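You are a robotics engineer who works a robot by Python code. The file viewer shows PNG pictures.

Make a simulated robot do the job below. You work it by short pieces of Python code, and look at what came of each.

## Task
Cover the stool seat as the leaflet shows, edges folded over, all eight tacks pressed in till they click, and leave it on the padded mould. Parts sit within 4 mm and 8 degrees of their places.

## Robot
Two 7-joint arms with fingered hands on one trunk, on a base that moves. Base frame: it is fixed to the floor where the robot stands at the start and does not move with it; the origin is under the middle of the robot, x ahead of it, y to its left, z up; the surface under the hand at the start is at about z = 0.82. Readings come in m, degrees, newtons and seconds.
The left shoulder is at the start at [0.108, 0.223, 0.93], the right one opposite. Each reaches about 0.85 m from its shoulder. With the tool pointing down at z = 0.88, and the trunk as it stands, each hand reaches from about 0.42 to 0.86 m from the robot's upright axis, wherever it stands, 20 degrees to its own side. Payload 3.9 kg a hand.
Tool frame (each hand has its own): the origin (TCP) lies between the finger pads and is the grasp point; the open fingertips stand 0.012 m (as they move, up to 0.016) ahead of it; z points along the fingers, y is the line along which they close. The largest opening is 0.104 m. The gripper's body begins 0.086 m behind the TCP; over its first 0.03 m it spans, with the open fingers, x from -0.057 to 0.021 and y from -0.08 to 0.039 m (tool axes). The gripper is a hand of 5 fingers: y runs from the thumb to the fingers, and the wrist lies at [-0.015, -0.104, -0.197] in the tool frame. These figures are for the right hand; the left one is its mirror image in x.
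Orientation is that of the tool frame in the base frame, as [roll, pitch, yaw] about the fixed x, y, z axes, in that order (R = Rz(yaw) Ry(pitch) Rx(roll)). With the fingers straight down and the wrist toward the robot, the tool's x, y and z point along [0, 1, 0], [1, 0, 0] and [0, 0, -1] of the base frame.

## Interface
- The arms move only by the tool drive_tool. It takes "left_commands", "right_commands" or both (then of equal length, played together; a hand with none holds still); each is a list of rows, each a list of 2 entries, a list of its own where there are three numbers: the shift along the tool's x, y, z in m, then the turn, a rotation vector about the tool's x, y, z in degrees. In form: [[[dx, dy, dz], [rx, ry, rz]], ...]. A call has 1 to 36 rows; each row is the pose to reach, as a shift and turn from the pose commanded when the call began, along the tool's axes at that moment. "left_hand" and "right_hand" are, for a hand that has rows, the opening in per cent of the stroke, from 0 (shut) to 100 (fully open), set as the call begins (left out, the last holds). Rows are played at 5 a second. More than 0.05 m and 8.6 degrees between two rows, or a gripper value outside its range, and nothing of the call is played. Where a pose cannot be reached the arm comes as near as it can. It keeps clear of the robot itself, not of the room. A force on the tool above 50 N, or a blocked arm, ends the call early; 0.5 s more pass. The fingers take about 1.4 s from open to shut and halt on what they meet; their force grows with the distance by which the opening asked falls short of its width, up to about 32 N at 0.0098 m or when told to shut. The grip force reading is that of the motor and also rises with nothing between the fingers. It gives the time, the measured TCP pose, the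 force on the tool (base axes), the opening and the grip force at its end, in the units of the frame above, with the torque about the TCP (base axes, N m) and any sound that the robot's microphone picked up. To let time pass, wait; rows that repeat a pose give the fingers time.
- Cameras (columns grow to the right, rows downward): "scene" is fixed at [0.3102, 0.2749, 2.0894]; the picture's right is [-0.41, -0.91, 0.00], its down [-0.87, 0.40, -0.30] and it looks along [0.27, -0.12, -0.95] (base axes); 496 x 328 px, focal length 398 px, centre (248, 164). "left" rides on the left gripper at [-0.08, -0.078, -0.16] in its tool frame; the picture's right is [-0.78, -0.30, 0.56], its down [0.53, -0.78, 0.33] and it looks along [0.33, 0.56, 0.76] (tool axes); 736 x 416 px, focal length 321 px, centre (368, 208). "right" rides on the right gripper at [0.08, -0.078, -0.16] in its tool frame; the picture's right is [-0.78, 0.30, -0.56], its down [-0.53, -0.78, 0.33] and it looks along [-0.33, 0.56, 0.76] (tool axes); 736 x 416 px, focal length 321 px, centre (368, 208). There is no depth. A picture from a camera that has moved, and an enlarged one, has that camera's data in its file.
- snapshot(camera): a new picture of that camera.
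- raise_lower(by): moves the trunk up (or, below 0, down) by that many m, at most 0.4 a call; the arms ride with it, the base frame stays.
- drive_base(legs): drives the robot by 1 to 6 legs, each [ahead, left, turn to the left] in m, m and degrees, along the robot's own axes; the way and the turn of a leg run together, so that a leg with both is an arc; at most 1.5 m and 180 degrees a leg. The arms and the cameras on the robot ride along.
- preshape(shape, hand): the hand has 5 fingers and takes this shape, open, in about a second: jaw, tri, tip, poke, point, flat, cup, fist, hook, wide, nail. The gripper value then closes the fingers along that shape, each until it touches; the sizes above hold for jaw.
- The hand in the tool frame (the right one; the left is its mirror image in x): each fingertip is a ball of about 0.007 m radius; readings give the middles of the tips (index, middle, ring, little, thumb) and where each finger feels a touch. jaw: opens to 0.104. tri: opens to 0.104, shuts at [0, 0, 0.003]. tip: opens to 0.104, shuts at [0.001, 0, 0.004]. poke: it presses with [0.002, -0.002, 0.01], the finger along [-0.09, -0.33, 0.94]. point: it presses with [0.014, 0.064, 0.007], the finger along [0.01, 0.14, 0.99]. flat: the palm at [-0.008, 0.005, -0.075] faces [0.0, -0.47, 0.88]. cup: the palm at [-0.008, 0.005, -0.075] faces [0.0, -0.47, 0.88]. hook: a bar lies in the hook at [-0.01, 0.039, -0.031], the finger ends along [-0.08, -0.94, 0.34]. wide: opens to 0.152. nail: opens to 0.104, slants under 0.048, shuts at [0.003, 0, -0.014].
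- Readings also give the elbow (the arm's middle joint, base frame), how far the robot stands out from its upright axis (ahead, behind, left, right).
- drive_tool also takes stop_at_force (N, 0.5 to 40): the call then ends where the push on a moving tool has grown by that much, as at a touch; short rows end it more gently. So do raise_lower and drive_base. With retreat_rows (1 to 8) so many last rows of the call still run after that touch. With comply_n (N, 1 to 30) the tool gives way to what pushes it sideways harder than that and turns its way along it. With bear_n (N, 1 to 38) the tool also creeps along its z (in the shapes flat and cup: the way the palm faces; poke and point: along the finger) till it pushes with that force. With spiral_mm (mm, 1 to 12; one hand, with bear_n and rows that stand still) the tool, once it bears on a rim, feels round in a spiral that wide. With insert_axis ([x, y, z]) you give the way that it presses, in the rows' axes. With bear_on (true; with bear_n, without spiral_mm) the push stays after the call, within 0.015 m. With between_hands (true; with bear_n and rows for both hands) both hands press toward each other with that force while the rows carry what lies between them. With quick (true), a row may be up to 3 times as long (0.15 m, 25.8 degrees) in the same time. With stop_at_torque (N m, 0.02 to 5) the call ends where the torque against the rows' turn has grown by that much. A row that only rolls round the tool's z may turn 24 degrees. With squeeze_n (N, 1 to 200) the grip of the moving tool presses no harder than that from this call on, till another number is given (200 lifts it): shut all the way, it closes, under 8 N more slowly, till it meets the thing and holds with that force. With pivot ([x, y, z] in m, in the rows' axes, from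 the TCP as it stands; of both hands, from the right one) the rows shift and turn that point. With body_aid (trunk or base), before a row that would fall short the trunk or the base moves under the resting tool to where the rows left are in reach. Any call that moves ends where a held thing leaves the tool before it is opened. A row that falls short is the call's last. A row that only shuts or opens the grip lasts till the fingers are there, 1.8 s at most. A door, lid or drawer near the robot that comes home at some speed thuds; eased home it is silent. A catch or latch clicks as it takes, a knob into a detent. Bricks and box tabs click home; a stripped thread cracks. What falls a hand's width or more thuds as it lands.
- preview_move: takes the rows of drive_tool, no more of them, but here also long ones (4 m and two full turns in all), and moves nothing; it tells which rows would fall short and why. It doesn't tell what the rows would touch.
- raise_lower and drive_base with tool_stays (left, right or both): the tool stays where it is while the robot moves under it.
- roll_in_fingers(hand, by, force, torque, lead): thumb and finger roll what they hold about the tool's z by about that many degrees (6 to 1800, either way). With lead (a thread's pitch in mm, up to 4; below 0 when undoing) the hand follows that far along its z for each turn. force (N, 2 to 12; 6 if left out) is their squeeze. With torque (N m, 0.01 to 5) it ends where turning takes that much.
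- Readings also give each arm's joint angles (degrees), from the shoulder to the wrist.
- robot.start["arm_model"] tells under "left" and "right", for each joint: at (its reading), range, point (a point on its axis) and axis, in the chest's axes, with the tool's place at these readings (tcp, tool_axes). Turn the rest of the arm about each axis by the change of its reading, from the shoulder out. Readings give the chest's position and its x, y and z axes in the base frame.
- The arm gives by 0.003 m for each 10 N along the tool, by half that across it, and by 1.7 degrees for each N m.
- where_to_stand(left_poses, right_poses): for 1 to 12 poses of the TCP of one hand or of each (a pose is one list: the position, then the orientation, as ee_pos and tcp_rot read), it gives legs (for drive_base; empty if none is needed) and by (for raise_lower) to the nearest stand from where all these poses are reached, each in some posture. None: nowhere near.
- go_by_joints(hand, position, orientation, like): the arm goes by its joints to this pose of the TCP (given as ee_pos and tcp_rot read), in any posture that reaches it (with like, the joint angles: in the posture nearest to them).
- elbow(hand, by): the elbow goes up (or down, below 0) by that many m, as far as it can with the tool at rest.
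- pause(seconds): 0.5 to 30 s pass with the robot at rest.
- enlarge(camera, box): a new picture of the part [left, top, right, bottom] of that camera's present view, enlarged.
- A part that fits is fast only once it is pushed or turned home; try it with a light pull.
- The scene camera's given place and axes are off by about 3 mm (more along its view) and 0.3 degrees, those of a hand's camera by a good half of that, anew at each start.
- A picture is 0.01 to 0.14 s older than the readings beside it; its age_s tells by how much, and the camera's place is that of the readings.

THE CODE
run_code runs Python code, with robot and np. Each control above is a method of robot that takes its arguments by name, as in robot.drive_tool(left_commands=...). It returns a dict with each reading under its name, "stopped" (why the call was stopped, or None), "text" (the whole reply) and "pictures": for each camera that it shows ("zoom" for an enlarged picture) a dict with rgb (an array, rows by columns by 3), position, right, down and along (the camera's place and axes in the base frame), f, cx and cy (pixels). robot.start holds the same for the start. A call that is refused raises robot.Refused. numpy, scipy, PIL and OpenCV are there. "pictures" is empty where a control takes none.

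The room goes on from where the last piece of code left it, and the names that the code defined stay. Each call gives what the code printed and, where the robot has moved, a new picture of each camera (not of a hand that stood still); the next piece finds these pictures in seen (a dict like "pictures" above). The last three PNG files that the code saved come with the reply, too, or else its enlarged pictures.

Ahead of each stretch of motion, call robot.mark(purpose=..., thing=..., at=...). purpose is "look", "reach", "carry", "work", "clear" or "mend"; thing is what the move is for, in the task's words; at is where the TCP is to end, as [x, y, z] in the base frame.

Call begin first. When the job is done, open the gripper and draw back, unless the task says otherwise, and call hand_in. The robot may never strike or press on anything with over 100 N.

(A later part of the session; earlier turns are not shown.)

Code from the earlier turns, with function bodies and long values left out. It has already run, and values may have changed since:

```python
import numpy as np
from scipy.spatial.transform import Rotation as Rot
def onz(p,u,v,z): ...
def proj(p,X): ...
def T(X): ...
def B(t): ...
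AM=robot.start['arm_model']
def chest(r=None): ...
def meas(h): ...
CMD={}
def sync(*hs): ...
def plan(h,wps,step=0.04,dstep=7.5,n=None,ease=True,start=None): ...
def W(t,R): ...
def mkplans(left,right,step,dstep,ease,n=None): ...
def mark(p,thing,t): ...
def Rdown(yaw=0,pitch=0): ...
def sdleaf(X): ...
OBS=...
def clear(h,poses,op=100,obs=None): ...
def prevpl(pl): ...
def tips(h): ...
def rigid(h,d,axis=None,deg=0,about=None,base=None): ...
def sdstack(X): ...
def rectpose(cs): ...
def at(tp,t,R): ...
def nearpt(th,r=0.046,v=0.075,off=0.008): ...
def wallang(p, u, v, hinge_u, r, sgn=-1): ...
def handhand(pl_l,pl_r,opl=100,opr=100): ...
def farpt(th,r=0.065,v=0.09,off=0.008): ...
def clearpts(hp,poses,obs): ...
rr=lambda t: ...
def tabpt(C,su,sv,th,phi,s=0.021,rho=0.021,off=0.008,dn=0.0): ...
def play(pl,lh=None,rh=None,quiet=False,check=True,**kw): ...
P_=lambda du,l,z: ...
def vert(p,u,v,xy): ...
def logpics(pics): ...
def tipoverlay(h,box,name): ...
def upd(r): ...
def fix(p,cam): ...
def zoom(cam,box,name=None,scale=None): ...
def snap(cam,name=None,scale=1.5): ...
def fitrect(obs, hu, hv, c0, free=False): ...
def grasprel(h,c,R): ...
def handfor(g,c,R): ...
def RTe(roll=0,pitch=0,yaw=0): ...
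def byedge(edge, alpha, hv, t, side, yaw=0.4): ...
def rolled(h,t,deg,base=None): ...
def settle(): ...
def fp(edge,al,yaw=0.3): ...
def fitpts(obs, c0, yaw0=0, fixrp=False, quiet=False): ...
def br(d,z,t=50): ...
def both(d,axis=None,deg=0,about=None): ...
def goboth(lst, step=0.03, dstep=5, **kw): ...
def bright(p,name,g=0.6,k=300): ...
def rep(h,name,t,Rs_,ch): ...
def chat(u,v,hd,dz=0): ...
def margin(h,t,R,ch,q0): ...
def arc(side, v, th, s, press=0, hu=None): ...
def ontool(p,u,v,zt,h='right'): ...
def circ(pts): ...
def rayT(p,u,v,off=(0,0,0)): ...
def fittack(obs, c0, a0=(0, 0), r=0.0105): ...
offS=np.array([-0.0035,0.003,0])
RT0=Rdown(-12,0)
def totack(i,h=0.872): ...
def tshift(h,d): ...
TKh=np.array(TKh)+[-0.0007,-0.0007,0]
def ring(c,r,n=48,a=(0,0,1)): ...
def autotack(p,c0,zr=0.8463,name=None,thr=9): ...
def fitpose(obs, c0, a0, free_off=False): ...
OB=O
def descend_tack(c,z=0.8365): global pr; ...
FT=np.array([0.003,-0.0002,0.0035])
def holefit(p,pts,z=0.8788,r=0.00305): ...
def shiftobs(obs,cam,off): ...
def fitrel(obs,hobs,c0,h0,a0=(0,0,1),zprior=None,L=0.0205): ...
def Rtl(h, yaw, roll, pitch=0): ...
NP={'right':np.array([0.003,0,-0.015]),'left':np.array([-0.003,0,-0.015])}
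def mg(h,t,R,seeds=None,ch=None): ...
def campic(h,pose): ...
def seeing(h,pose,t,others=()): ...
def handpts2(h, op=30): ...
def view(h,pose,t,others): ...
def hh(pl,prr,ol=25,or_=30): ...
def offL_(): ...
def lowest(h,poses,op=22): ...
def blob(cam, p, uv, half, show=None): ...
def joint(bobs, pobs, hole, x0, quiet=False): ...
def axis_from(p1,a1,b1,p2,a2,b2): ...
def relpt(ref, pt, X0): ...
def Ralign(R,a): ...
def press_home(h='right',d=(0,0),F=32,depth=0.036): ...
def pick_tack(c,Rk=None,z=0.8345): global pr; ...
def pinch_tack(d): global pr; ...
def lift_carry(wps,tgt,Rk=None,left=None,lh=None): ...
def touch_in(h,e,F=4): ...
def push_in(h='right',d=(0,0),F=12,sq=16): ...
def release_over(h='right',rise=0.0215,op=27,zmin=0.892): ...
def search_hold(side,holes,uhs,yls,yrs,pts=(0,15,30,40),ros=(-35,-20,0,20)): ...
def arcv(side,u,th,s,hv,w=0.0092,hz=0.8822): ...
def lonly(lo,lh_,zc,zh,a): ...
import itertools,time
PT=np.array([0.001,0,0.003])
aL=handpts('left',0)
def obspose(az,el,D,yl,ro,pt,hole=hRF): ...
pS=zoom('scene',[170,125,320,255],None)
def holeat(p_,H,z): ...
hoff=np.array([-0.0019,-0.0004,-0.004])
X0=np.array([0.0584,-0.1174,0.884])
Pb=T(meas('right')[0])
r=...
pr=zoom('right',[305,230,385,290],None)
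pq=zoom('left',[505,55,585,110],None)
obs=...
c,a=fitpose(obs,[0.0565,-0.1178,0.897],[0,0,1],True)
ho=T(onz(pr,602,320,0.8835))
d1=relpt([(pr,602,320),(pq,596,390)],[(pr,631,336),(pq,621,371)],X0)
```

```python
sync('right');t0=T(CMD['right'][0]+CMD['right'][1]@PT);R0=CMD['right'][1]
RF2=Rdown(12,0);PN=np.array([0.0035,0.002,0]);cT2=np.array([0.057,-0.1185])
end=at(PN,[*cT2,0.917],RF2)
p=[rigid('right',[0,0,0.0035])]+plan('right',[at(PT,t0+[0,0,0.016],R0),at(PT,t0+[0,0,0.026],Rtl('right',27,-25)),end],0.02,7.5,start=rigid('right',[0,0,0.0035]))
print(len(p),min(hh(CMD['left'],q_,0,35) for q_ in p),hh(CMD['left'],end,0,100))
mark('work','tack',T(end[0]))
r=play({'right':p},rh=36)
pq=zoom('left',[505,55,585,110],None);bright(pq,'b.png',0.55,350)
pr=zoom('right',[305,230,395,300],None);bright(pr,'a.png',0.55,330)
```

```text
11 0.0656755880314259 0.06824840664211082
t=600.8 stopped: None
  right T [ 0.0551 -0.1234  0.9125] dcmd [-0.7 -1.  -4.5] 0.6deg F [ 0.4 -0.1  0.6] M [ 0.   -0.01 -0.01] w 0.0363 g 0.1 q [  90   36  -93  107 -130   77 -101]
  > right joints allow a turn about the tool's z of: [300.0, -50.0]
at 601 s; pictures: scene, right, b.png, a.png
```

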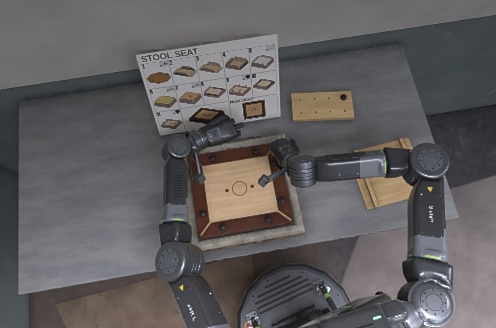

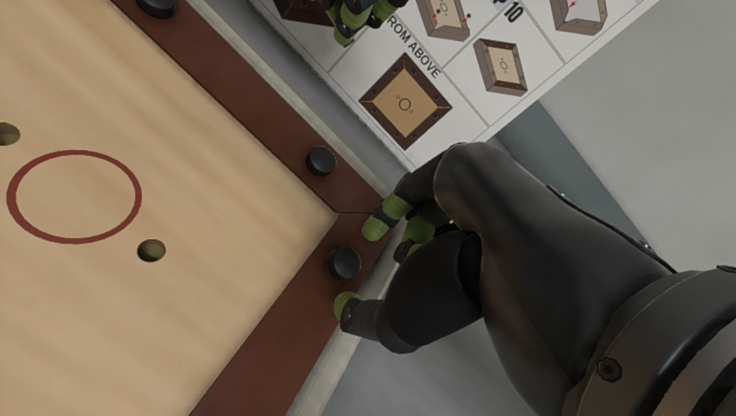

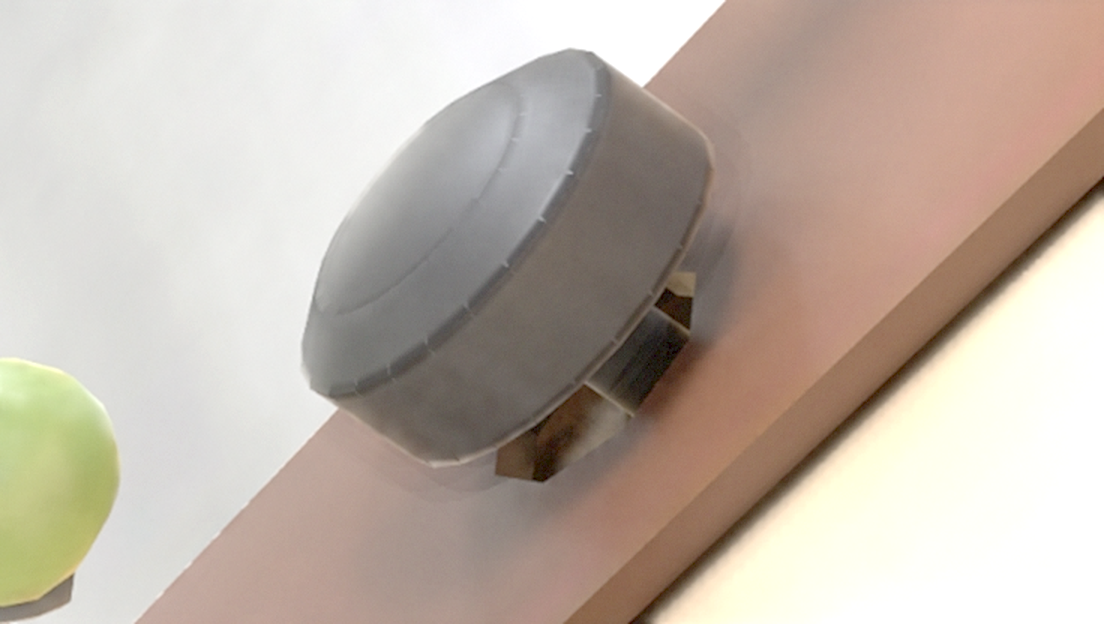

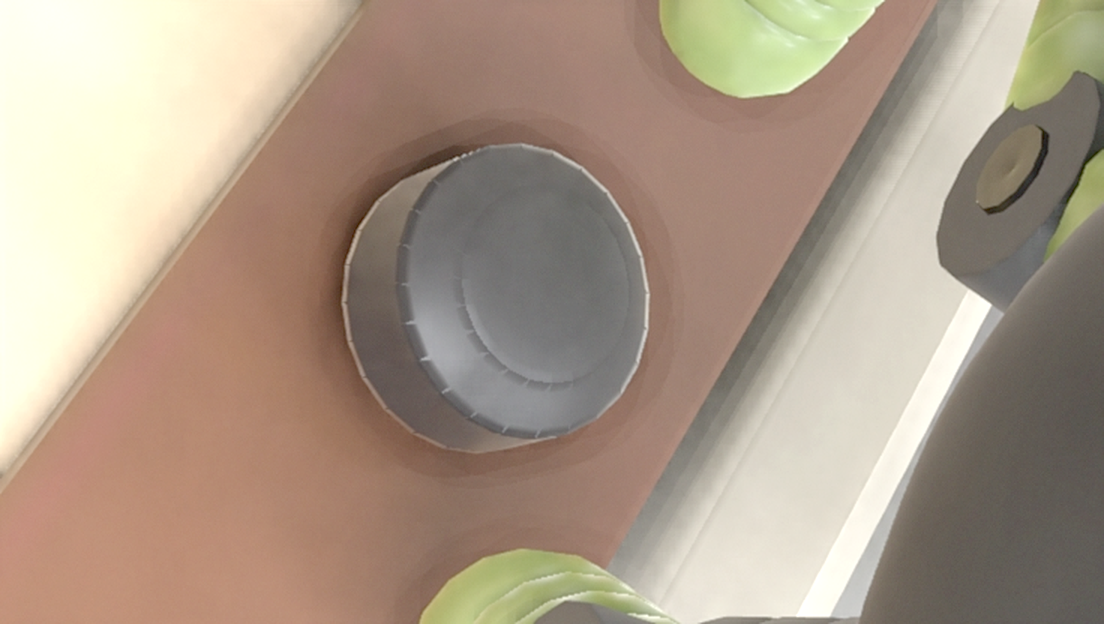

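```python
obs=OB('r',pr,[(396,283),(399,244),(411,208),(431,178),(459,156),(489,145),(521,143),(554,150),(582,168),(608,191),(629,220),(643,256),(650,294),(648,331),(639,367),(622,397),(598,420),(568,434),(537,439),(503,435),(470,420),(441,396),(418,362),(402,324)],0,0.0105)\
+OB('r',pr,[(402,179),(376,200),(356,229),(344,264),(341,303),(347,341),(362,378),(385,409),(414,434),(446,449),(479,453)],0.0075,0.0105)\
+OB('l',pq,[(571,47),(592,52),(607,68),(611,98),(603,135),(583,180),(553,226),(515,273),(475,315),(432,355),(392,382),(357,397),(329,399),(309,388),(301,363)],0,0.0105)\
+OB('l',pq,[(708,138),(715,166),(708,205),(688,250),(655,305),(617,350),(576,394),(535,428),(495,453),(460,465),(434,466)],0.0075,0.0105)
c,a=fitpose(obs,[0.0565,-0.1178,0.897],[0,0,1],True)
r=upd(robot.preshape(shape='nail',hand='right'))
sync('right');P,R=meas('right');dl=np.r_[(c+0.003*a-T(P+R@PN))[:2],0];print('shift',dl)
r=play({'right':[rigid('right',dl+[0,0,-0.002*k]) for k in range(7)]},rh=0,squeeze_n=12,stop_at_force=3)
print(r['right_fingertips'][0],r['right_fingertips'][4],tips('right')[[0,4]])
pq=zoom('left',[485,45,585,115],None);bright(pq,'b.png',0.55,350)
pr=zoom('right',[325,230,415,300],None);bright(pr,'a.png',0.55,330)
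```

```text
rim centre [ 0.0564 -0.1188  0.8979] axis [ 0.007 -0.028  1.   ] tilt 1.6 az -76.0 off [-0.2 -1.   1.5] rms 0.07
shift [0.0001 0.0008 0.    ]
t=608.5 stopped: None
  right T [ 0.0562 -0.1213  0.9   ] dcmd [ 1.   1.4 -0.5] 0.3deg F [-0.4 -0.3 -0.1] M [0.02 0.01 0.  ] w 0.0053 g 0.1 q [  88   36  -93  106 -132   76 -100]
  > right joints allow a turn about the tool's z of: [300.0, -50.0]
[0.0036, 0.0032, -0.0129] [0.003, -0.0173, -0.0153] [[ 0.0587 -0.1171  0.9129]
 [ 0.0387 -0.1219  0.9155]]
at 608 s; pictures: scene, right, b.png, a.png
```

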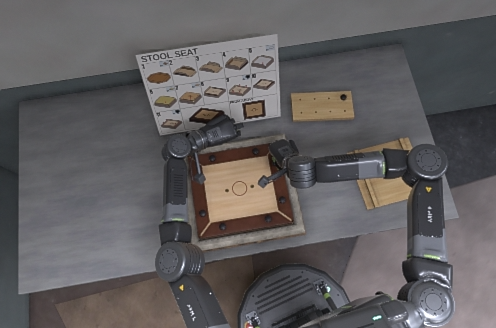

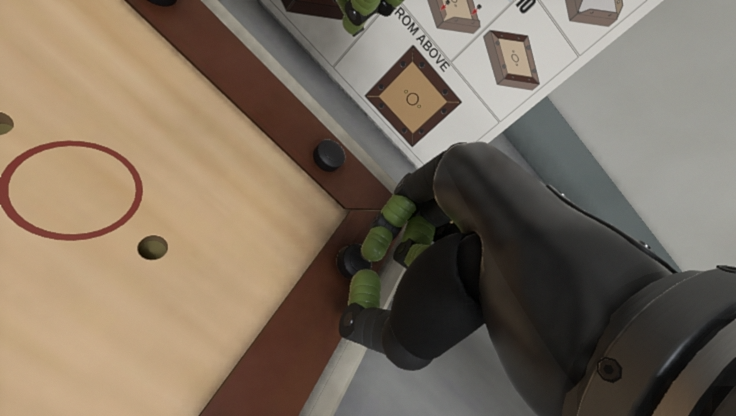

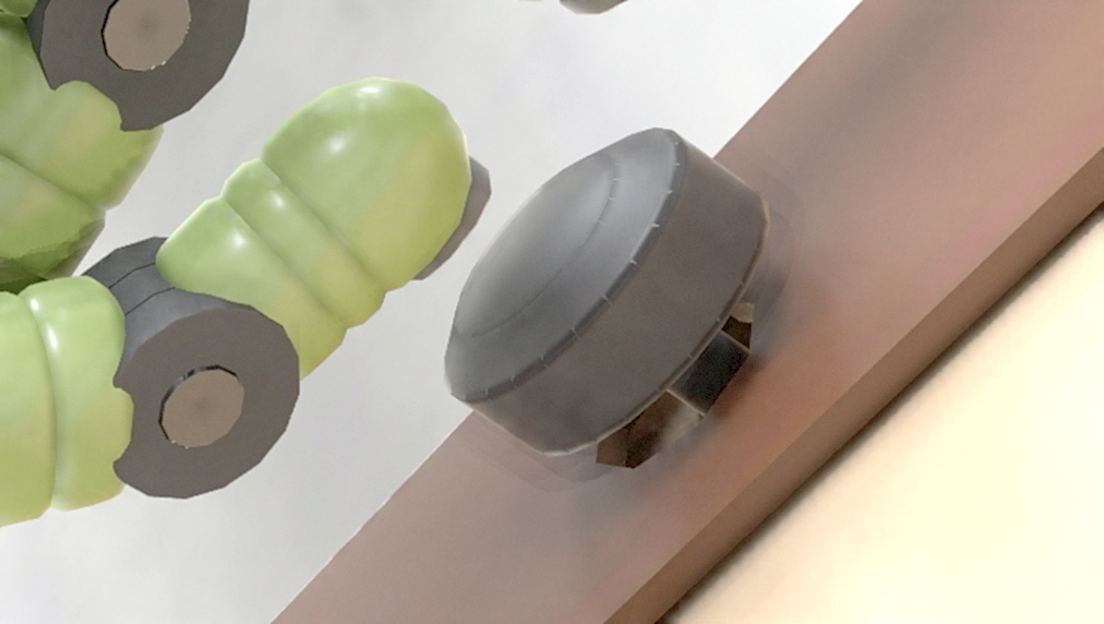

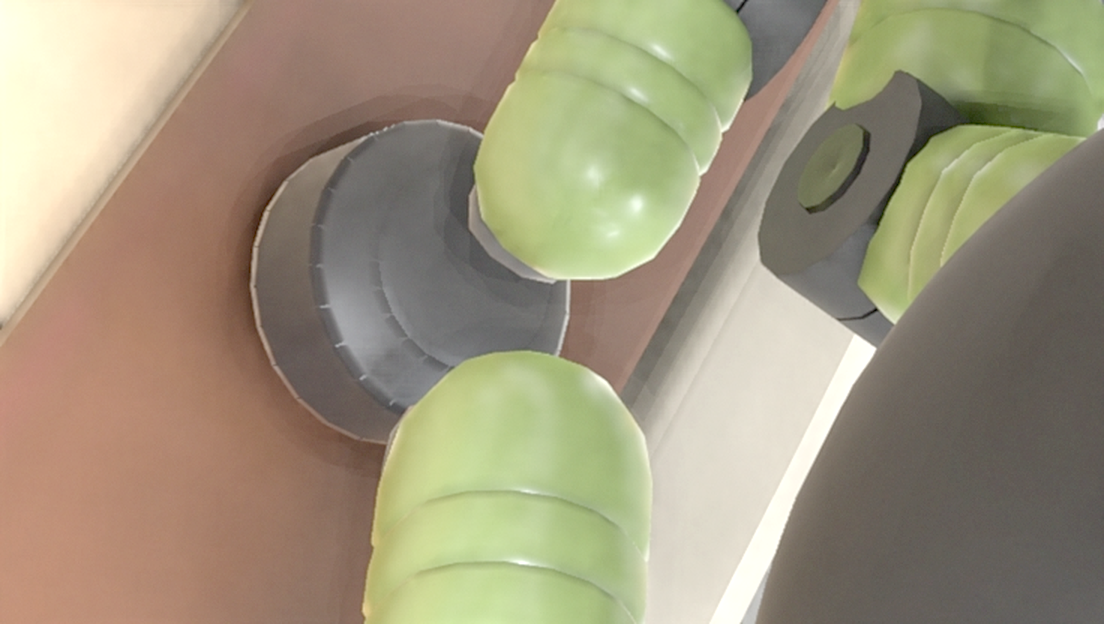

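```python
sync('right')
r=play({'right':[CMD['right']]},rh=0,squeeze_n=12)
print(r['right_fingertips'][0],r['right_fingertips'][4],tips('right')[[0,4]])
pq=zoom('left',[485,40,585,115],None);bright(pq,'b.png',0.55,350)
pr=zoom('right',[325,230,415,300],None);bright(pr,'a.png',0.55,330)
```

```text
t=609.2 stopped: None
  right T [ 0.0562 -0.1213  0.9   ] dcmd [0. 0. 0.] 0.0deg F [-0.3  0.7  0.2] M [-0.02  0.   -0.01] w 0.0002 g 9.3 q [  88   36  -93  106 -132   76 -101]
  > left_mean force: [0.35, 0.07, 0.52]
  > right_mean force: [-0.17, -0.29, 0.04]
  > right joints allow a turn about the tool's z of: [300.0, -50.0]
[0.0037, 0.0049, -0.0127] [0.0022, -0.0068, -0.0139] [[ 0.0603 -0.1167  0.9127]
 [ 0.0492 -0.1206  0.914 ]]
at 609 s; pictures: scene, right, b.png, a.png
```

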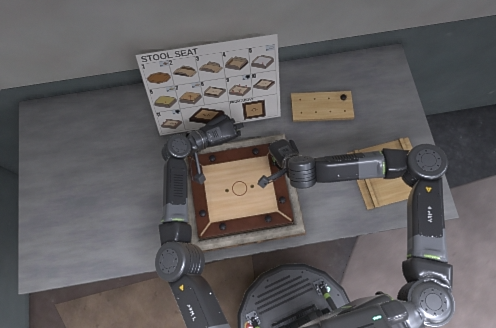

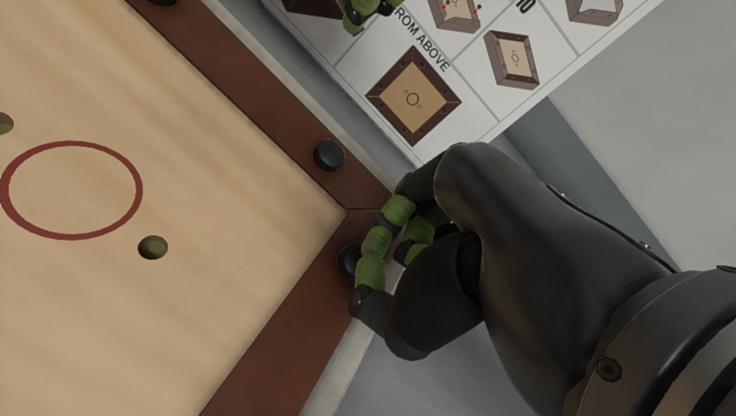

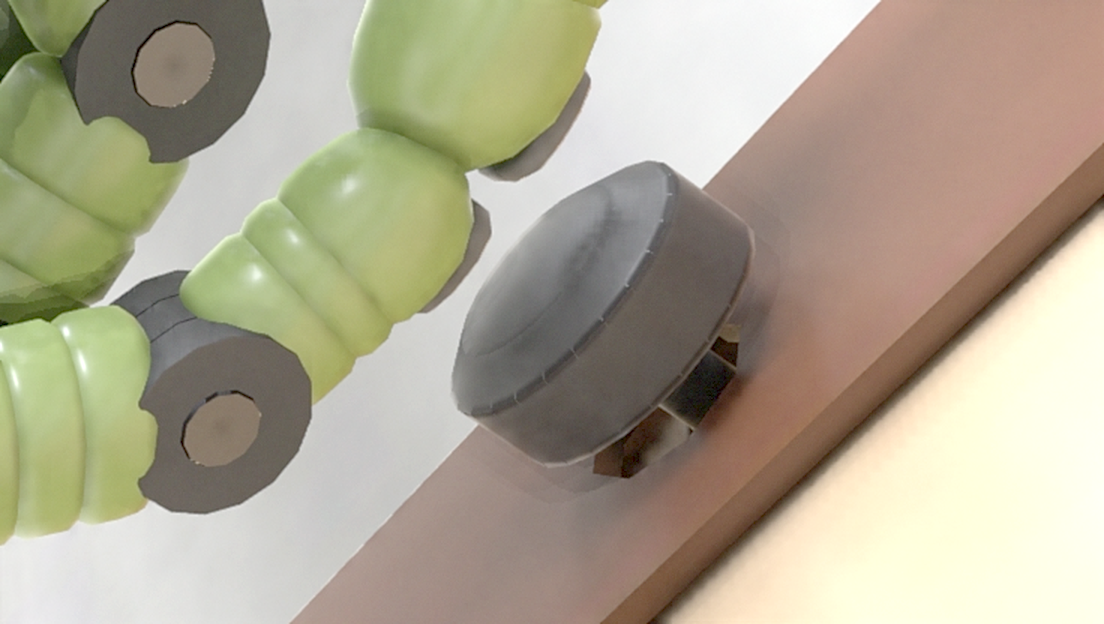

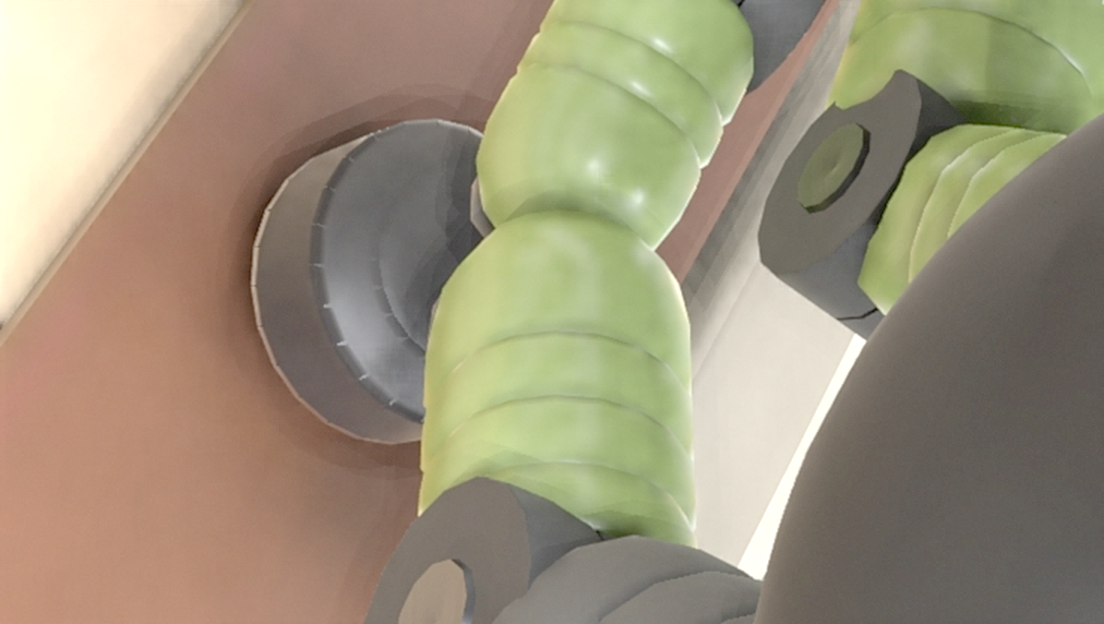

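```python
mark('work','tack',[0.056,-0.121,0.885])
r=press_home('right',d=(-0.003,-0.001),depth=0.045)
print(tips('right')[[0,4]])
pq=zoom('left',[485,40,585,115],None);bright(pq,'b.png',0.55,350)
```

```text
t=611.6 stopped: stopped in row 10 (right hand): the force on the tool changed by as much as was asked; the commanded pose now lies on the row's line, as far along as the tool got
  right T [ 0.0591 -0.12    0.8851] dcmd [ 6.   2.3 30.1] 2.0deg F [0.6 0.6 3.3] M [ 0.07 -0.   -0.01] w 0.0002 g 12.2 q [  86   36  -94  106 -136   74  -99]
  > right joints allow a turn about the tool's z of: [310.0, -50.0]
  > heard: snap
  > stopped in row 10 (right hand): the force on the tool changed by as much as was asked; the commanded pose now lies on the row's line, as far along as the tool got
[[ 0.0605 -0.1146  0.8995]
 [ 0.051  -0.1183  0.9008]]
at 612 s; pictures: scene, right, b.png
```

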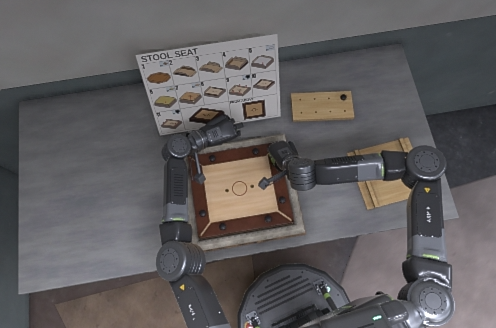

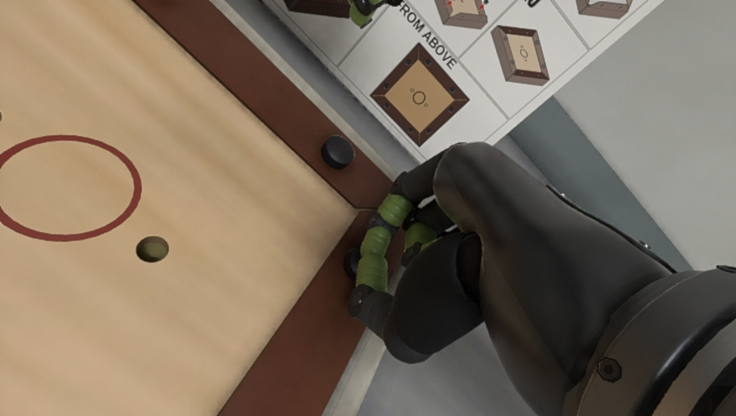

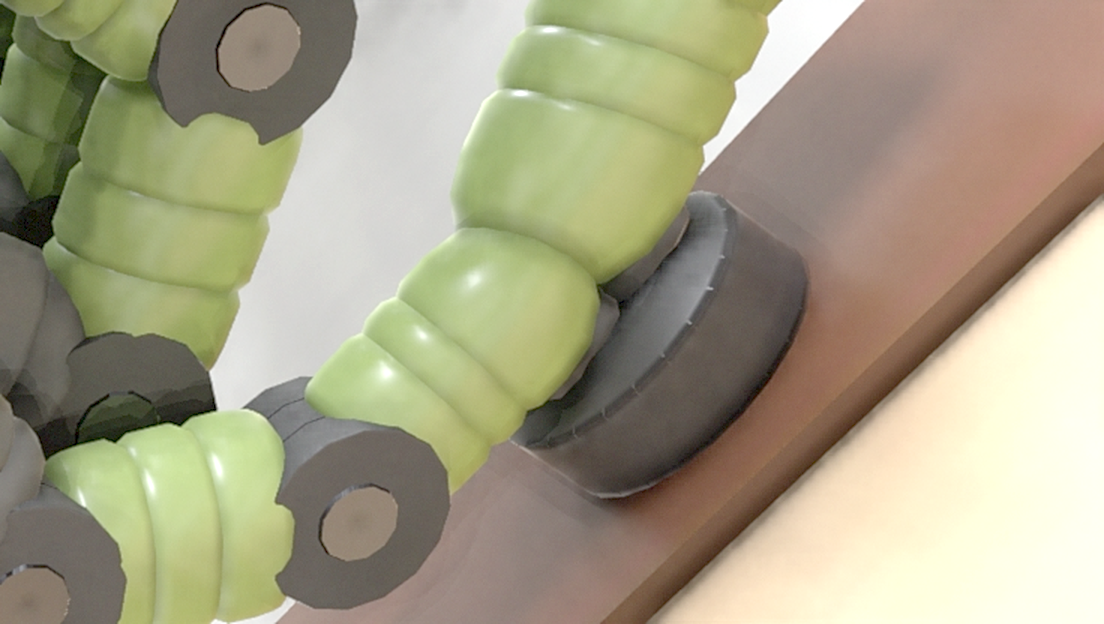

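```python
print('ring',T(onz(pS,468.5,319.5,0.8795)),'vents',T(onz(pS,405,330,0.8795)),T(onz(pS,532,309,0.8795)))
sync();hLF=np.array([0.0565,0.1275])
cand=[];t0_=time.time();P0,R0=meas('left')
for az,el,D,yl,ro,pt in itertools.product((70,80,90,100,110),(28,36,44),(0.19,0.23),(-100,-85,-70,-55,-40),(-30,-15,0,15,30),(0,15,30)):
    pz=obspose(az,el,D,yl,ro,pt,hLF);P,R=pz
    pc=campic('left',pz);q=proj(pc,B([*hLF,0.89]))
    if not(40<q[0]<690 and 45<q[1]<376) or (B([*hLF,0.89])-pc['position'])@pc['along']<0: continue
    X=T(P+aL[:,:3]@R.T)
    if (X[:,2]-aL[:,3]).min()<0.89 or (OBS['leaflet'](X)-aL[:,3]).min()<0.03: continue
    cand.append((az,el,D,yl,ro,pt,pz,q))
res=[]
for yr in (20,30,40):
    Rq=[at(FT,[*hLF,0.89],Rdown(yr,0)),at(FT,[*hLF,0.88],Rdown(yr,0))]
    vr=campic('right',Rq[0])['position']-B([*hLF,0.885]);vr/=np.linalg.norm(vr)
    for az,el,D,yl,ro,pt,pz,q in cand:
        occ=min(view('left',pz,[*hLF,z],[('right',Rq[0],22)])[4] for z in (0.882,0.905))
        if occ<0.002: continue
        c_=min(hh(pz,x,0,30) for x in Rq)
        if c_<0.04: continue
        v=campic('left',pz)['position']-B([*hLF,0.885]);v/=np.linalg.norm(v)
        res.append((yr,az,el,D,yl,ro,pt,round(float(c_),3),round(float(occ),3),round(np.degrees(np.arccos(v@vr))),q.round().tolist(),T(pz[0]).round(3).tolist(),round(np.degrees(Rot.from_matrix(R0.T@pz[1]).magnitude())),pz))
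print(len(cand),len(res),time.time()-t0_)
res.sort(key=lambda r:r[3]*100-min(r[9],55)/3+r[12]/10+abs(r[2]-38)/4)
NP['left']=np.zeros(3);NP['right']=FT
for r_ in res[:22]: print(r_[:-1],mg('left',T(r_[-1][0]),r_[-1][1]))
print([(y,mg('right',[*hLF,0.88],Rdown(y,0))) for y in (15,20,30,40)])
```

```text
ring [-0.0003  0.0018  0.8795] vents [-0.0004  0.0416  0.8795] [-0.0002 -0.0382  0.8795]
320 362 14.602233648300171
(30, 80, 36, 0.19, -85, -15, 30, 0.07, 0.008, 58, [678.0, 79.0], [0.213, 0.155, 0.92], 10) X65
(40, 80, 36, 0.19, -85, -15, 30, 0.063, 0.006, 63, [678.0, 79.0], [0.213, 0.155, 0.92], 10) X65
(40, 90, 36, 0.19, -85, -15, 30, 0.041, 0.008, 58, [608.0, 123.0], [0.186, 0.158, 0.92], 10) X51
(30, 80, 36, 0.19, -100, -30, 30, 0.059, 0.008, 58, [679.0, 61.0], [0.21, 0.138, 0.95], 12) X60
(40, 80, 36, 0.19, -100, -30, 30, 0.054, 0.006, 63, [679.0, 61.0], [0.21, 0.138, 0.95], 12) X60
(40, 100, 36, 0.19, -85, -30, 30, 0.051, 0.01, 53, [647.0, 91.0], [0.189, 0.176, 0.95], 7) X25
(20, 80, 36, 0.19, -85, -15, 30, 0.077, 0.01, 53, [678.0, 79.0], [0.213, 0.155, 0.92], 10) X65
(30, 90, 36, 0.19, -85, -15, 30, 0.048, 0.01, 53, [608.0, 123.0], [0.186, 0.158, 0.92], 10) X51
(20, 80, 36, 0.19, -100, -30, 30, 0.066, 0.01, 53, [679.0, 61.0], [0.21, 0.138, 0.95], 12) X60
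(20, 70, 36, 0.19, -100, -15, 30, 0.056, 0.008, 58, [640.0, 101.0], [0.203, 0.119, 0.92], 20) X81
(30, 70, 36, 0.19, -100, -15, 30, 0.05, 0.006, 63, [640.0, 101.0], [0.203, 0.119, 0.92], 20) X81
(40, 70, 36, 0.19, -100, -15, 30, 0.046, 0.004, 68, [640.0, 101.0], [0.203, 0.119, 0.92], 20) X81
(40, 100, 36, 0.19, -70, -15, 30, 0.063, 0.01, 53, [640.0, 101.0], [0.187, 0.193, 0.92], 15) X30
(40, 80, 44, 0.19, -85, -15, 15, 0.052, 0.006, 57, [626.0, 52.0], [0.208, 0.163, 0.908], 15) X56
(40, 100, 28, 0.19, -85, -30, 30, 0.052, 0.01, 59, [591.0, 58.0], [0.186, 0.189, 0.928], 7) X30
(30, 70, 44, 0.19, -100, -15, 30, 0.051, 0.006, 57, [683.0, 151.0], [0.197, 0.103, 0.94], 20) X73
(40, 70, 44, 0.19, -100, -15, 30, 0.048, 0.004, 61, [683.0, 151.0], [0.197, 0.103, 0.94], 20) X73
(40, 90, 44, 0.19, -85, -15, 30, 0.042, 0.008, 52, [651.0, 168.0], [0.186, 0.141, 0.94], 10) X45
(30, 100, 28, 0.19, -85, -30, 30, 0.053, 0.011, 54, [591.0, 58.0], [0.186, 0.189, 0.928], 7) X30
(30, 70, 44, 0.19, -100, -15, 15, 0.04, 0.006, 57, [595.0, 72.0], [0.201, 0.127, 0.908], 22) X69
(30, 100, 36, 0.19, -85, -30, 30, 0.055, 0.011, 47, [647.0, 91.0], [0.189, 0.176, 0.95], 7) X25
(30, 70, 44, 0.19, -85, 0, 30, 0.056, 0.006, 57, [670.0, 189.0], [0.196, 0.116, 0.917], 24) X77
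[(15, '13(q2)'), (20, '15(q2)'), (30, '17(q2)'), (40, '20(q2)')]
at 612 s; pictures: none, as the robot has not moved
```

```python
mc={};out=[];t0_=time.time()
for r_ in res:
    k=r_[1:7]
    if k not in mc:
        if time.time()-t0_>70: continue
        mc[k]=mg('left',T(r_[-1][0]),r_[-1][1])
    if not mc[k].startswith('X') and int(mc[k].split('(')[0])>=12: out.append(r_[:-1]+(mc[k],))
print(len(mc),len(out))
for o in out[:25]: print(o)
```

```text
126 0
at 612 s; pictures: none, as the robot has not moved
```

```python
cand=[];t0_=time.time()
ch=chest();sh=ch[0]+ch[1]@np.array(AM['left']['point'][1]) if 'point' in AM['left'] else None
print(T(sh) if sh is not None else AM['left'].keys())
wl_=np.array([0.015,-0.104,-0.197]);print('now',np.linalg.norm(P0+R0@wl_-sh))
for az,el,D,yl,ro,pt in itertools.product((100,110,120,130),(30,40,50),(0.19,0.23),(-85,-70,-55,-40,-25,-10),(-30,-15,0,15,30,45),(0,15,30)):
    pz=obspose(az,el,D,yl,ro,pt,hLF);P,R=pz
    if np.linalg.norm(P+R@wl_-sh)>np.linalg.norm(P0+R0@wl_-sh)+0.004: continue
    pc=campic('left',pz);q=proj(pc,B([*hLF,0.89]))
    if not(40<q[0]<690 and 45<q[1]<376) or (B([*hLF,0.89])-pc['position'])@pc['along']<0: continue
    X=T(P+aL[:,:3]@R.T)
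    if (X[:,2]-aL[:,3]).min()<0.89 or (OBS['leaflet'](X)-aL[:,3]).min()<0.03: continue
    cand.append((az,el,D,yl,ro,pt,pz,q))
res=[]
for yr in (30,40,50):
    Rq=[at(FT,[*hLF,0.89],Rdown(yr,0)),at(FT,[*hLF,0.88],Rdown(yr,0))]
    vr=campic('right',Rq[0])['position']-B([*hLF,0.885]);vr/=np.linalg.norm(vr)
    for az,el,D,yl,ro,pt,pz,q in cand:
        occ=min(view('left',pz,[*hLF,z],[('right',Rq[0],22)])[4] for z in (0.882,0.905))
        if occ<0.002: continue
        c_=min(hh(pz,x,0,30) for x in Rq)
        if c_<0.035: continue
        v=campic('left',pz)['position']-B([*hLF,0.885]);v/=np.linalg.norm(v)
        res.append((yr,az,el,D,yl,ro,pt,round(float(c_),3),round(float(occ),3),round(np.degrees(np.arccos(v@vr))),q.round().tolist(),T(pz[0]).round(3).tolist(),round(np.degrees(Rot.from_matrix(R0.T@pz[1]).magnitude())),pz))
print(len(cand),len(res),time.time()-t0_)
res.sort(key=lambda r:r[3]*100-min(r[9],55)/3+r[12]/10+abs(r[2]-38)/4)
for r_ in res[:25]: print(r_[:-1],mg('left',T(r_[-1][0]),r_[-1][1]))
print([(y,mg('right',[*hLF,0.88],Rdown(y,0))) for y in (30,40,45,50,55)])
```

```text
[-0.518   0.0708  1.1472]
now 0.6209997709167837
244 232 10.807380437850952
(50, 120, 30, 0.19, -70, -30, 30, 0.042, 0.011, 52, [579.0, 95.0], [0.154, 0.211, 0.934], 20) 35(q4)
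(50, 120, 30, 0.19, -55, -15, 30, 0.056, 0.011, 52, [578.0, 90.0], [0.149, 0.228, 0.903], 29) 30(q4)
(50, 120, 40, 0.19, -70, -30, 30, 0.046, 0.011, 44, [649.0, 135.0], [0.164, 0.195, 0.961], 20) 37(q4)
(40, 120, 30, 0.19, -70, -30, 30, 0.041, 0.012, 47, [579.0, 95.0], [0.154, 0.211, 0.934], 20) 35(q4)
(50, 120, 40, 0.19, -55, -15, 30, 0.054, 0.011, 44, [629.0, 145.0], [0.158, 0.211, 0.93], 29) 34(q4)
(40, 120, 30, 0.19, -55, -15, 30, 0.056, 0.012, 47, [578.0, 90.0], [0.149, 0.228, 0.903], 29) 30(q4)
(40, 120, 40, 0.19, -70, -30, 30, 0.048, 0.012, 39, [649.0, 135.0], [0.164, 0.195, 0.961], 20) 37(q4)
(50, 130, 30, 0.19, -55, -30, 30, 0.053, 0.012, 47, [605.0, 65.0], [0.14, 0.243, 0.934], 35) 53(q2)
(50, 120, 40, 0.19, -40, 0, 30, 0.064, 0.011, 44, [623.0, 171.0], [0.148, 0.22, 0.908], 41) 33(q4)
(30, 120, 30, 0.19, -70, -30, 30, 0.042, 0.013, 41, [579.0, 95.0], [0.154, 0.211, 0.934], 20) 35(q4)
(40, 120, 40, 0.19, -55, -15, 30, 0.057, 0.012, 39, [629.0, 145.0], [0.158, 0.211, 0.93], 29) 34(q4)
(50, 130, 30, 0.19, -40, -15, 30, 0.069, 0.012, 47, [610.0, 66.0], [0.13, 0.258, 0.903], 43) 56(q4)
(50, 120, 30, 0.23, -70, -30, 30, 0.062, 0.011, 52, [581.0, 96.0], [0.137, 0.241, 0.954], 20) 38(q4)
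(50, 130, 40, 0.19, -55, -30, 30, 0.058, 0.012, 39, [678.0, 109.0], [0.152, 0.229, 0.961], 35) 54(q2)
(30, 120, 40, 0.19, -70, -30, 30, 0.048, 0.013, 34, [649.0, 135.0], [0.164, 0.195, 0.961], 20) 37(q4)
(30, 120, 30, 0.19, -55, -15, 30, 0.057, 0.013, 41, [578.0, 90.0], [0.149, 0.228, 0.903], 29) 30(q4)
(50, 120, 30, 0.23, -55, -15, 30, 0.075, 0.011, 52, [579.0, 92.0], [0.131, 0.258, 0.923], 29) 33(q4)
(40, 120, 40, 0.19, -40, 0, 30, 0.066, 0.012, 39, [623.0, 171.0], [0.148, 0.22, 0.908], 41) 33(q4)
(50, 130, 40, 0.19, -40, 0, 30, 0.04, 0.012, 39, [563.0, 193.0], [0.127, 0.205, 0.908], 41) 48(q4)
(50, 130, 40, 0.19, -40, -15, 30, 0.068, 0.012, 39, [661.0, 126.0], [0.142, 0.243, 0.93], 43) 54(q2)
(40, 130, 30, 0.19, -55, -30, 30, 0.054, 0.013, 41, [605.0, 65.0], [0.14, 0.243, 0.934], 35) 53(q2)
(50, 120, 40, 0.23, -70, -30, 30, 0.067, 0.011, 44, [651.0, 135.0], [0.149, 0.221, 0.986], 20) 40(q4)
(30, 120, 40, 0.19, -55, -15, 30, 0.056, 0.013, 34, [629.0, 145.0], [0.158, 0.211, 0.93], 29) 34(q4)
(50, 120, 40, 0.23, -70, -30, 15, 0.054, 0.011, 44, [558.0, 70.0], [0.143, 0.236, 0.958], 23) 42(q4)
(40, 120, 30, 0.23, -70, -30, 30, 0.062, 0.012, 47, [581.0, 96.0], [0.137, 0.241, 0.954], 20) 38(q4)
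[(30, '17(q2)'), (40, '20(q2)'), (45, '20(q2)'), (50, '21(q2)'), (55, '16(q7)')]
at 612 s; pictures: none, as the robot has not moved
```

```python
sync();pObs2=obspose(117,38,0.2,-65,-23,30,hLF);print(T(pObs2[0]),mg('left',T(pObs2[0]),pObs2[1]),hh(pObs2,at(FT,[*hLF,0.88],Rdown(42,0)),0,30),view('left',pObs2,[*hLF,0.882],[('right',at(FT,[*hLF,0.89],Rdown(42,0)),22)]))
tR=T(CMD['right'][0]);tL=T(CMD['left'][0])
wr=[W(tR+[0.001,-0.003,0.028],CMD['right'][1]),W([0.14,-0.24,0.935],Rdown(2,0)),W([0.245,-0.378,0.912],RT0),totack(3)]
wl=[W([0.16,0.09,0.95],Rtl('left',-77,-24,28)),pObs2]
pl=mkplans(wl,wr,0.04,7.5,True)
print(len(pl['left']));handhand(pl['left'],pl['right'],10,27);clear('right',pl['right'],27);clear('left',pl['left'],0);prevpl(pl)
mark('reach','tack',[TKh[3][0],TKh[3][1],0.872])
r=play(pl,rh=27)
pr=zoom('right',[305,240,385,300],None); c,n,e=autotack(pr,TKh[3],name='a.png')
pS=zoom('scene',[170,125,320,255],None);bright(pS,'c.png',0.7,320)
```

```text
[0.1614 0.2117 0.9467] 28(q4) 0.061540992680431686 (array([642.0141, 132.5654]), np.float64(0.20186082772640845), np.float64(117.00000000000006), np.float64(38.67101759704254), np.float64(0.01158567942307542))
12
hand-hand (0.0852, 0, [-0.006, 0.037, -0.035], [0.008, 0.033, -0.062])
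right 12 {'table': (0.037, 11, [0.002, 0.021, 0.004]), 'mould': (0.0244, 0, [0.002, 0.021, 0.004]), 'leaflet': (0.1248, 5, [0.006, 0.042, -0.035]), 'stack': (0.0676, 6, [0.0, -0.021, 0.003]), 'box': (-0.0276, 0, [0.002, 0.021, 0.004])}
left 12 {'table': (0.1041, 0, [-0.0, -0.007, 0.003]), 'mould': (0.0571, 0, [-0.0, -0.007, 0.003]), 'leaflet': (0.1125, 0, [-0.0, -0.007, 0.003]), 'stack': (0.3242, 0, [-0.006, 0.034, -0.035]), 'box': (0.0224, 0, [-0.0, -0.016, -0.016])}
every row is in reach
t=615.3 stopped: None
  left T [0.1626 0.211  0.9487] dcmd [ 1.2 -0.7  2. ] 0.5deg F [ 1.2  0.3 -0.5] M [-0.01  0.01  0.  ] w 0.0002 g 9.6 q [ 75  27 -56  36 126 -59 -98]
  right T [ 0.2657 -0.4023  0.8702] dcmd [-0.7 -0.3 -1.8] 0.4deg F [-0.4  1.  -0.3] M [-0.02  0.    0.01] w 0.0283 g 0.0 q [  84   47  -90   59 -120   54 -130]
  > left joints allow a turn about the tool's z of: [0.0, -40.0]
  > right joints allow a turn about the tool's z of: [50.0, -20.0]
tack [ 0.2679 -0.4018] n 90 med mm 0.05
at 615 s; pictures: scene, right, left, a.png, c.png
```

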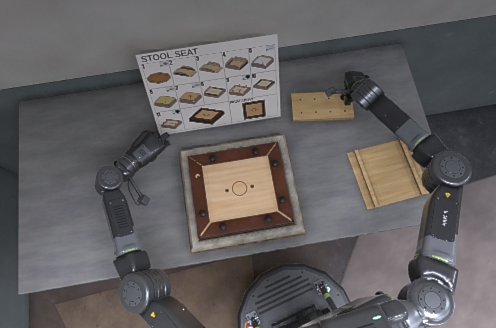

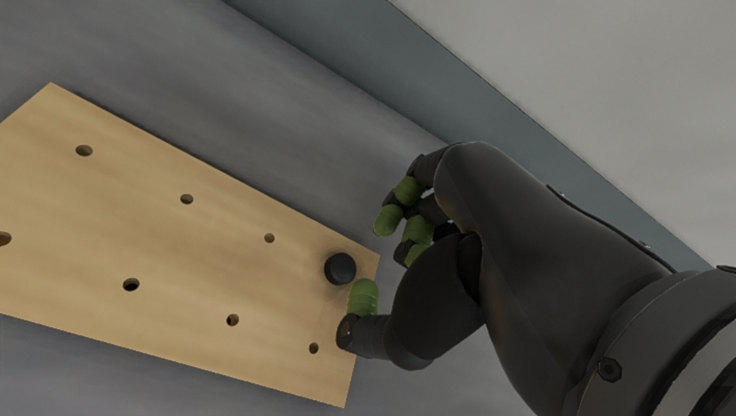

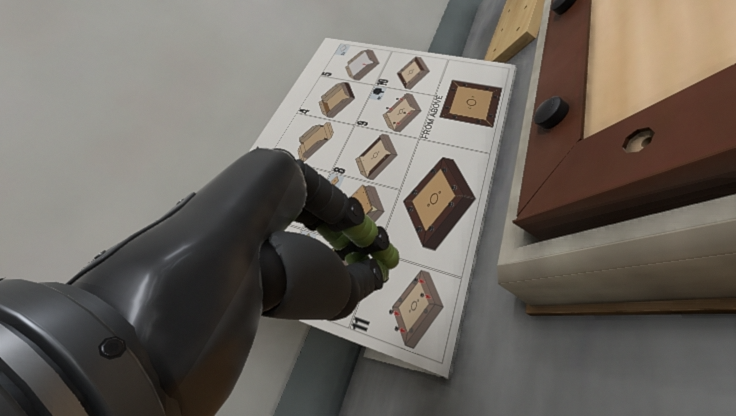

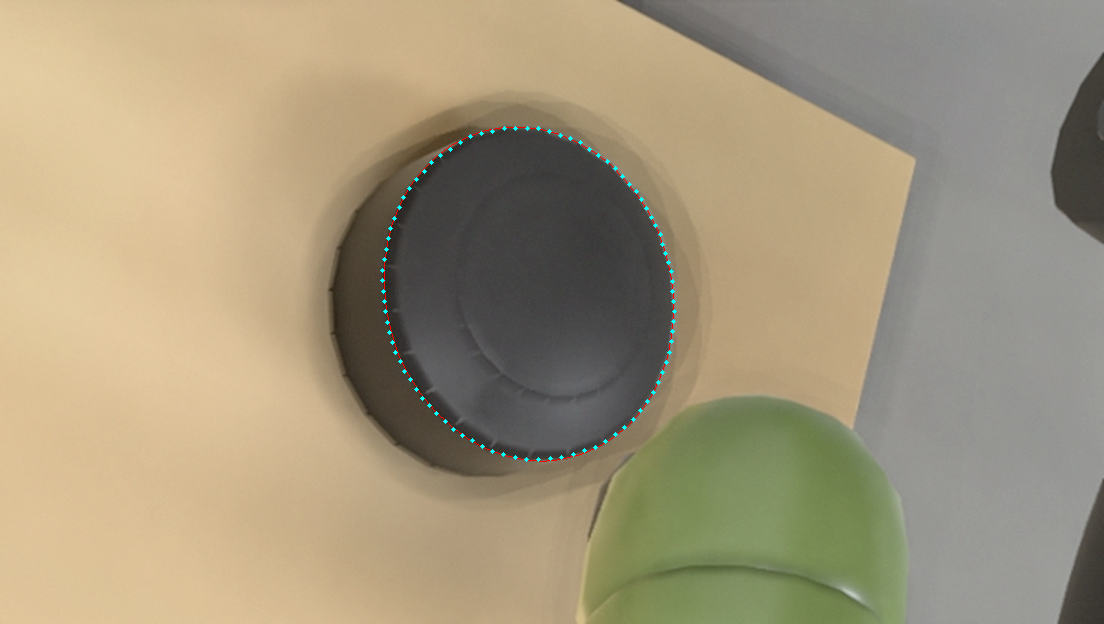

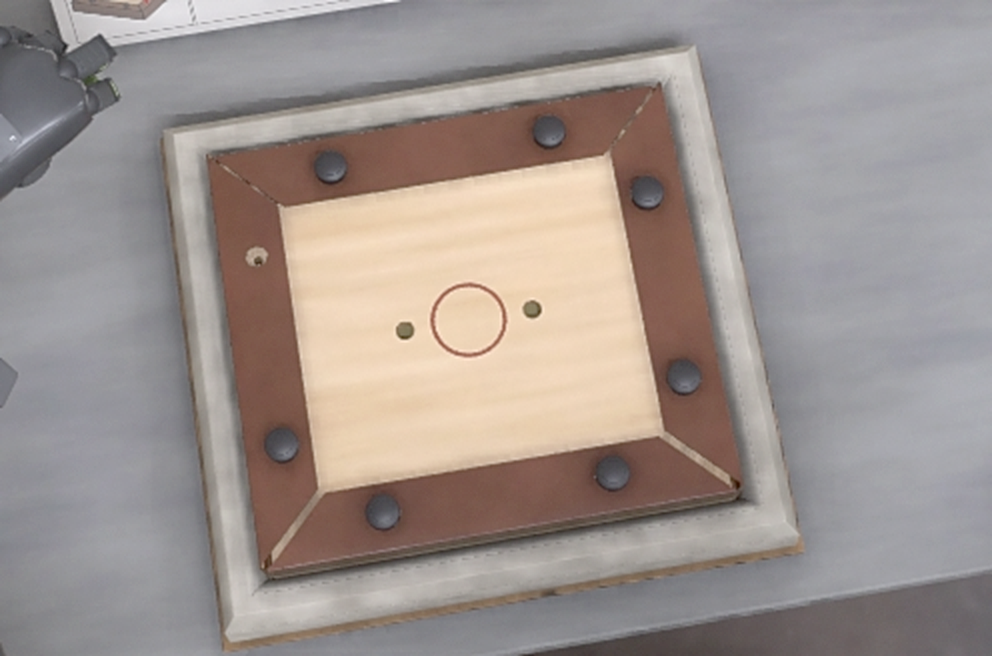

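```python
print('LF scene',T(onz(pS,258,260,0.8795))+offS,'RF tack',T(onz(pS,646.5,191.5,0.891))+offS)
pq3=zoom('left',[608,118,672,162],None);bright(pq3,'c.png',0.6,350)
c,d=pick_tack(c);print(d)
pinch_tack(d)
```

```text
LF scene [0.0558 0.1287 0.8795] RF tack [ 0.0564 -0.1181  0.891 ]
tack [ 0.2664 -0.4015] n 90 med mm 0.1
in tool [ 0.0025 -0.0025 -0.0121] None None
[-0.0002 -0.0018  0.    ]
t=618.6 stopped: None
  right T [ 0.2672 -0.4059  0.83  ] dcmd [ 0.7 -1.6 -1.2] 0.1deg F [ 0.1 -0.7  2.6] M [-0.01 -0.05 -0.03] w 0.0195 g 3.2 q [  80   45  -90   56 -121   50 -129]
  > left_mean force: [0.14, 0.28, -0.13]
  > right_mean force: [0.09, -0.23, 2.58]
  > right_touch: [[0.0035, 0.0161, -0.0111], -, -, -, [0.0019, -0.0098, -0.0161]]
  > right joints allow a turn about the tool's z of: [50.0, -20.0]
[[ 0.2837 -0.4063  0.8457]
 [ 0.2514 -0.4007  0.8467]]
t=619.5 stopped: None
  right T [ 0.2674 -0.4058  0.83  ] dcmd [0.2 0.1 0. ] 0.1deg F [ 0.9 -0.1  3.3] M [ 0.03 -0.06 -0.03] w 0.0189 g 8.7 q [  80   45  -90   56 -121   50 -129]
  > left_mean force: [-0.08, -0.21, 0.42]
  > right_mean force: [0.52, -0.94, 3.27]
  > right_touch: [[0.0025, 0.0134, -0.0108], -, -, -, [0.0029, -0.0103, -0.0144]]
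  > right joints allow a turn about the tool's z of: [50.0, -20.0]
[0.0031, 0.0162, -0.0157] [0.0036, -0.0147, -0.016] [[ 0.2839 -0.4062  0.8457]
 [ 0.2538 -0.3993  0.846 ]]
at 620 s; pictures: scene, right, c.png, b.png, a.png
```

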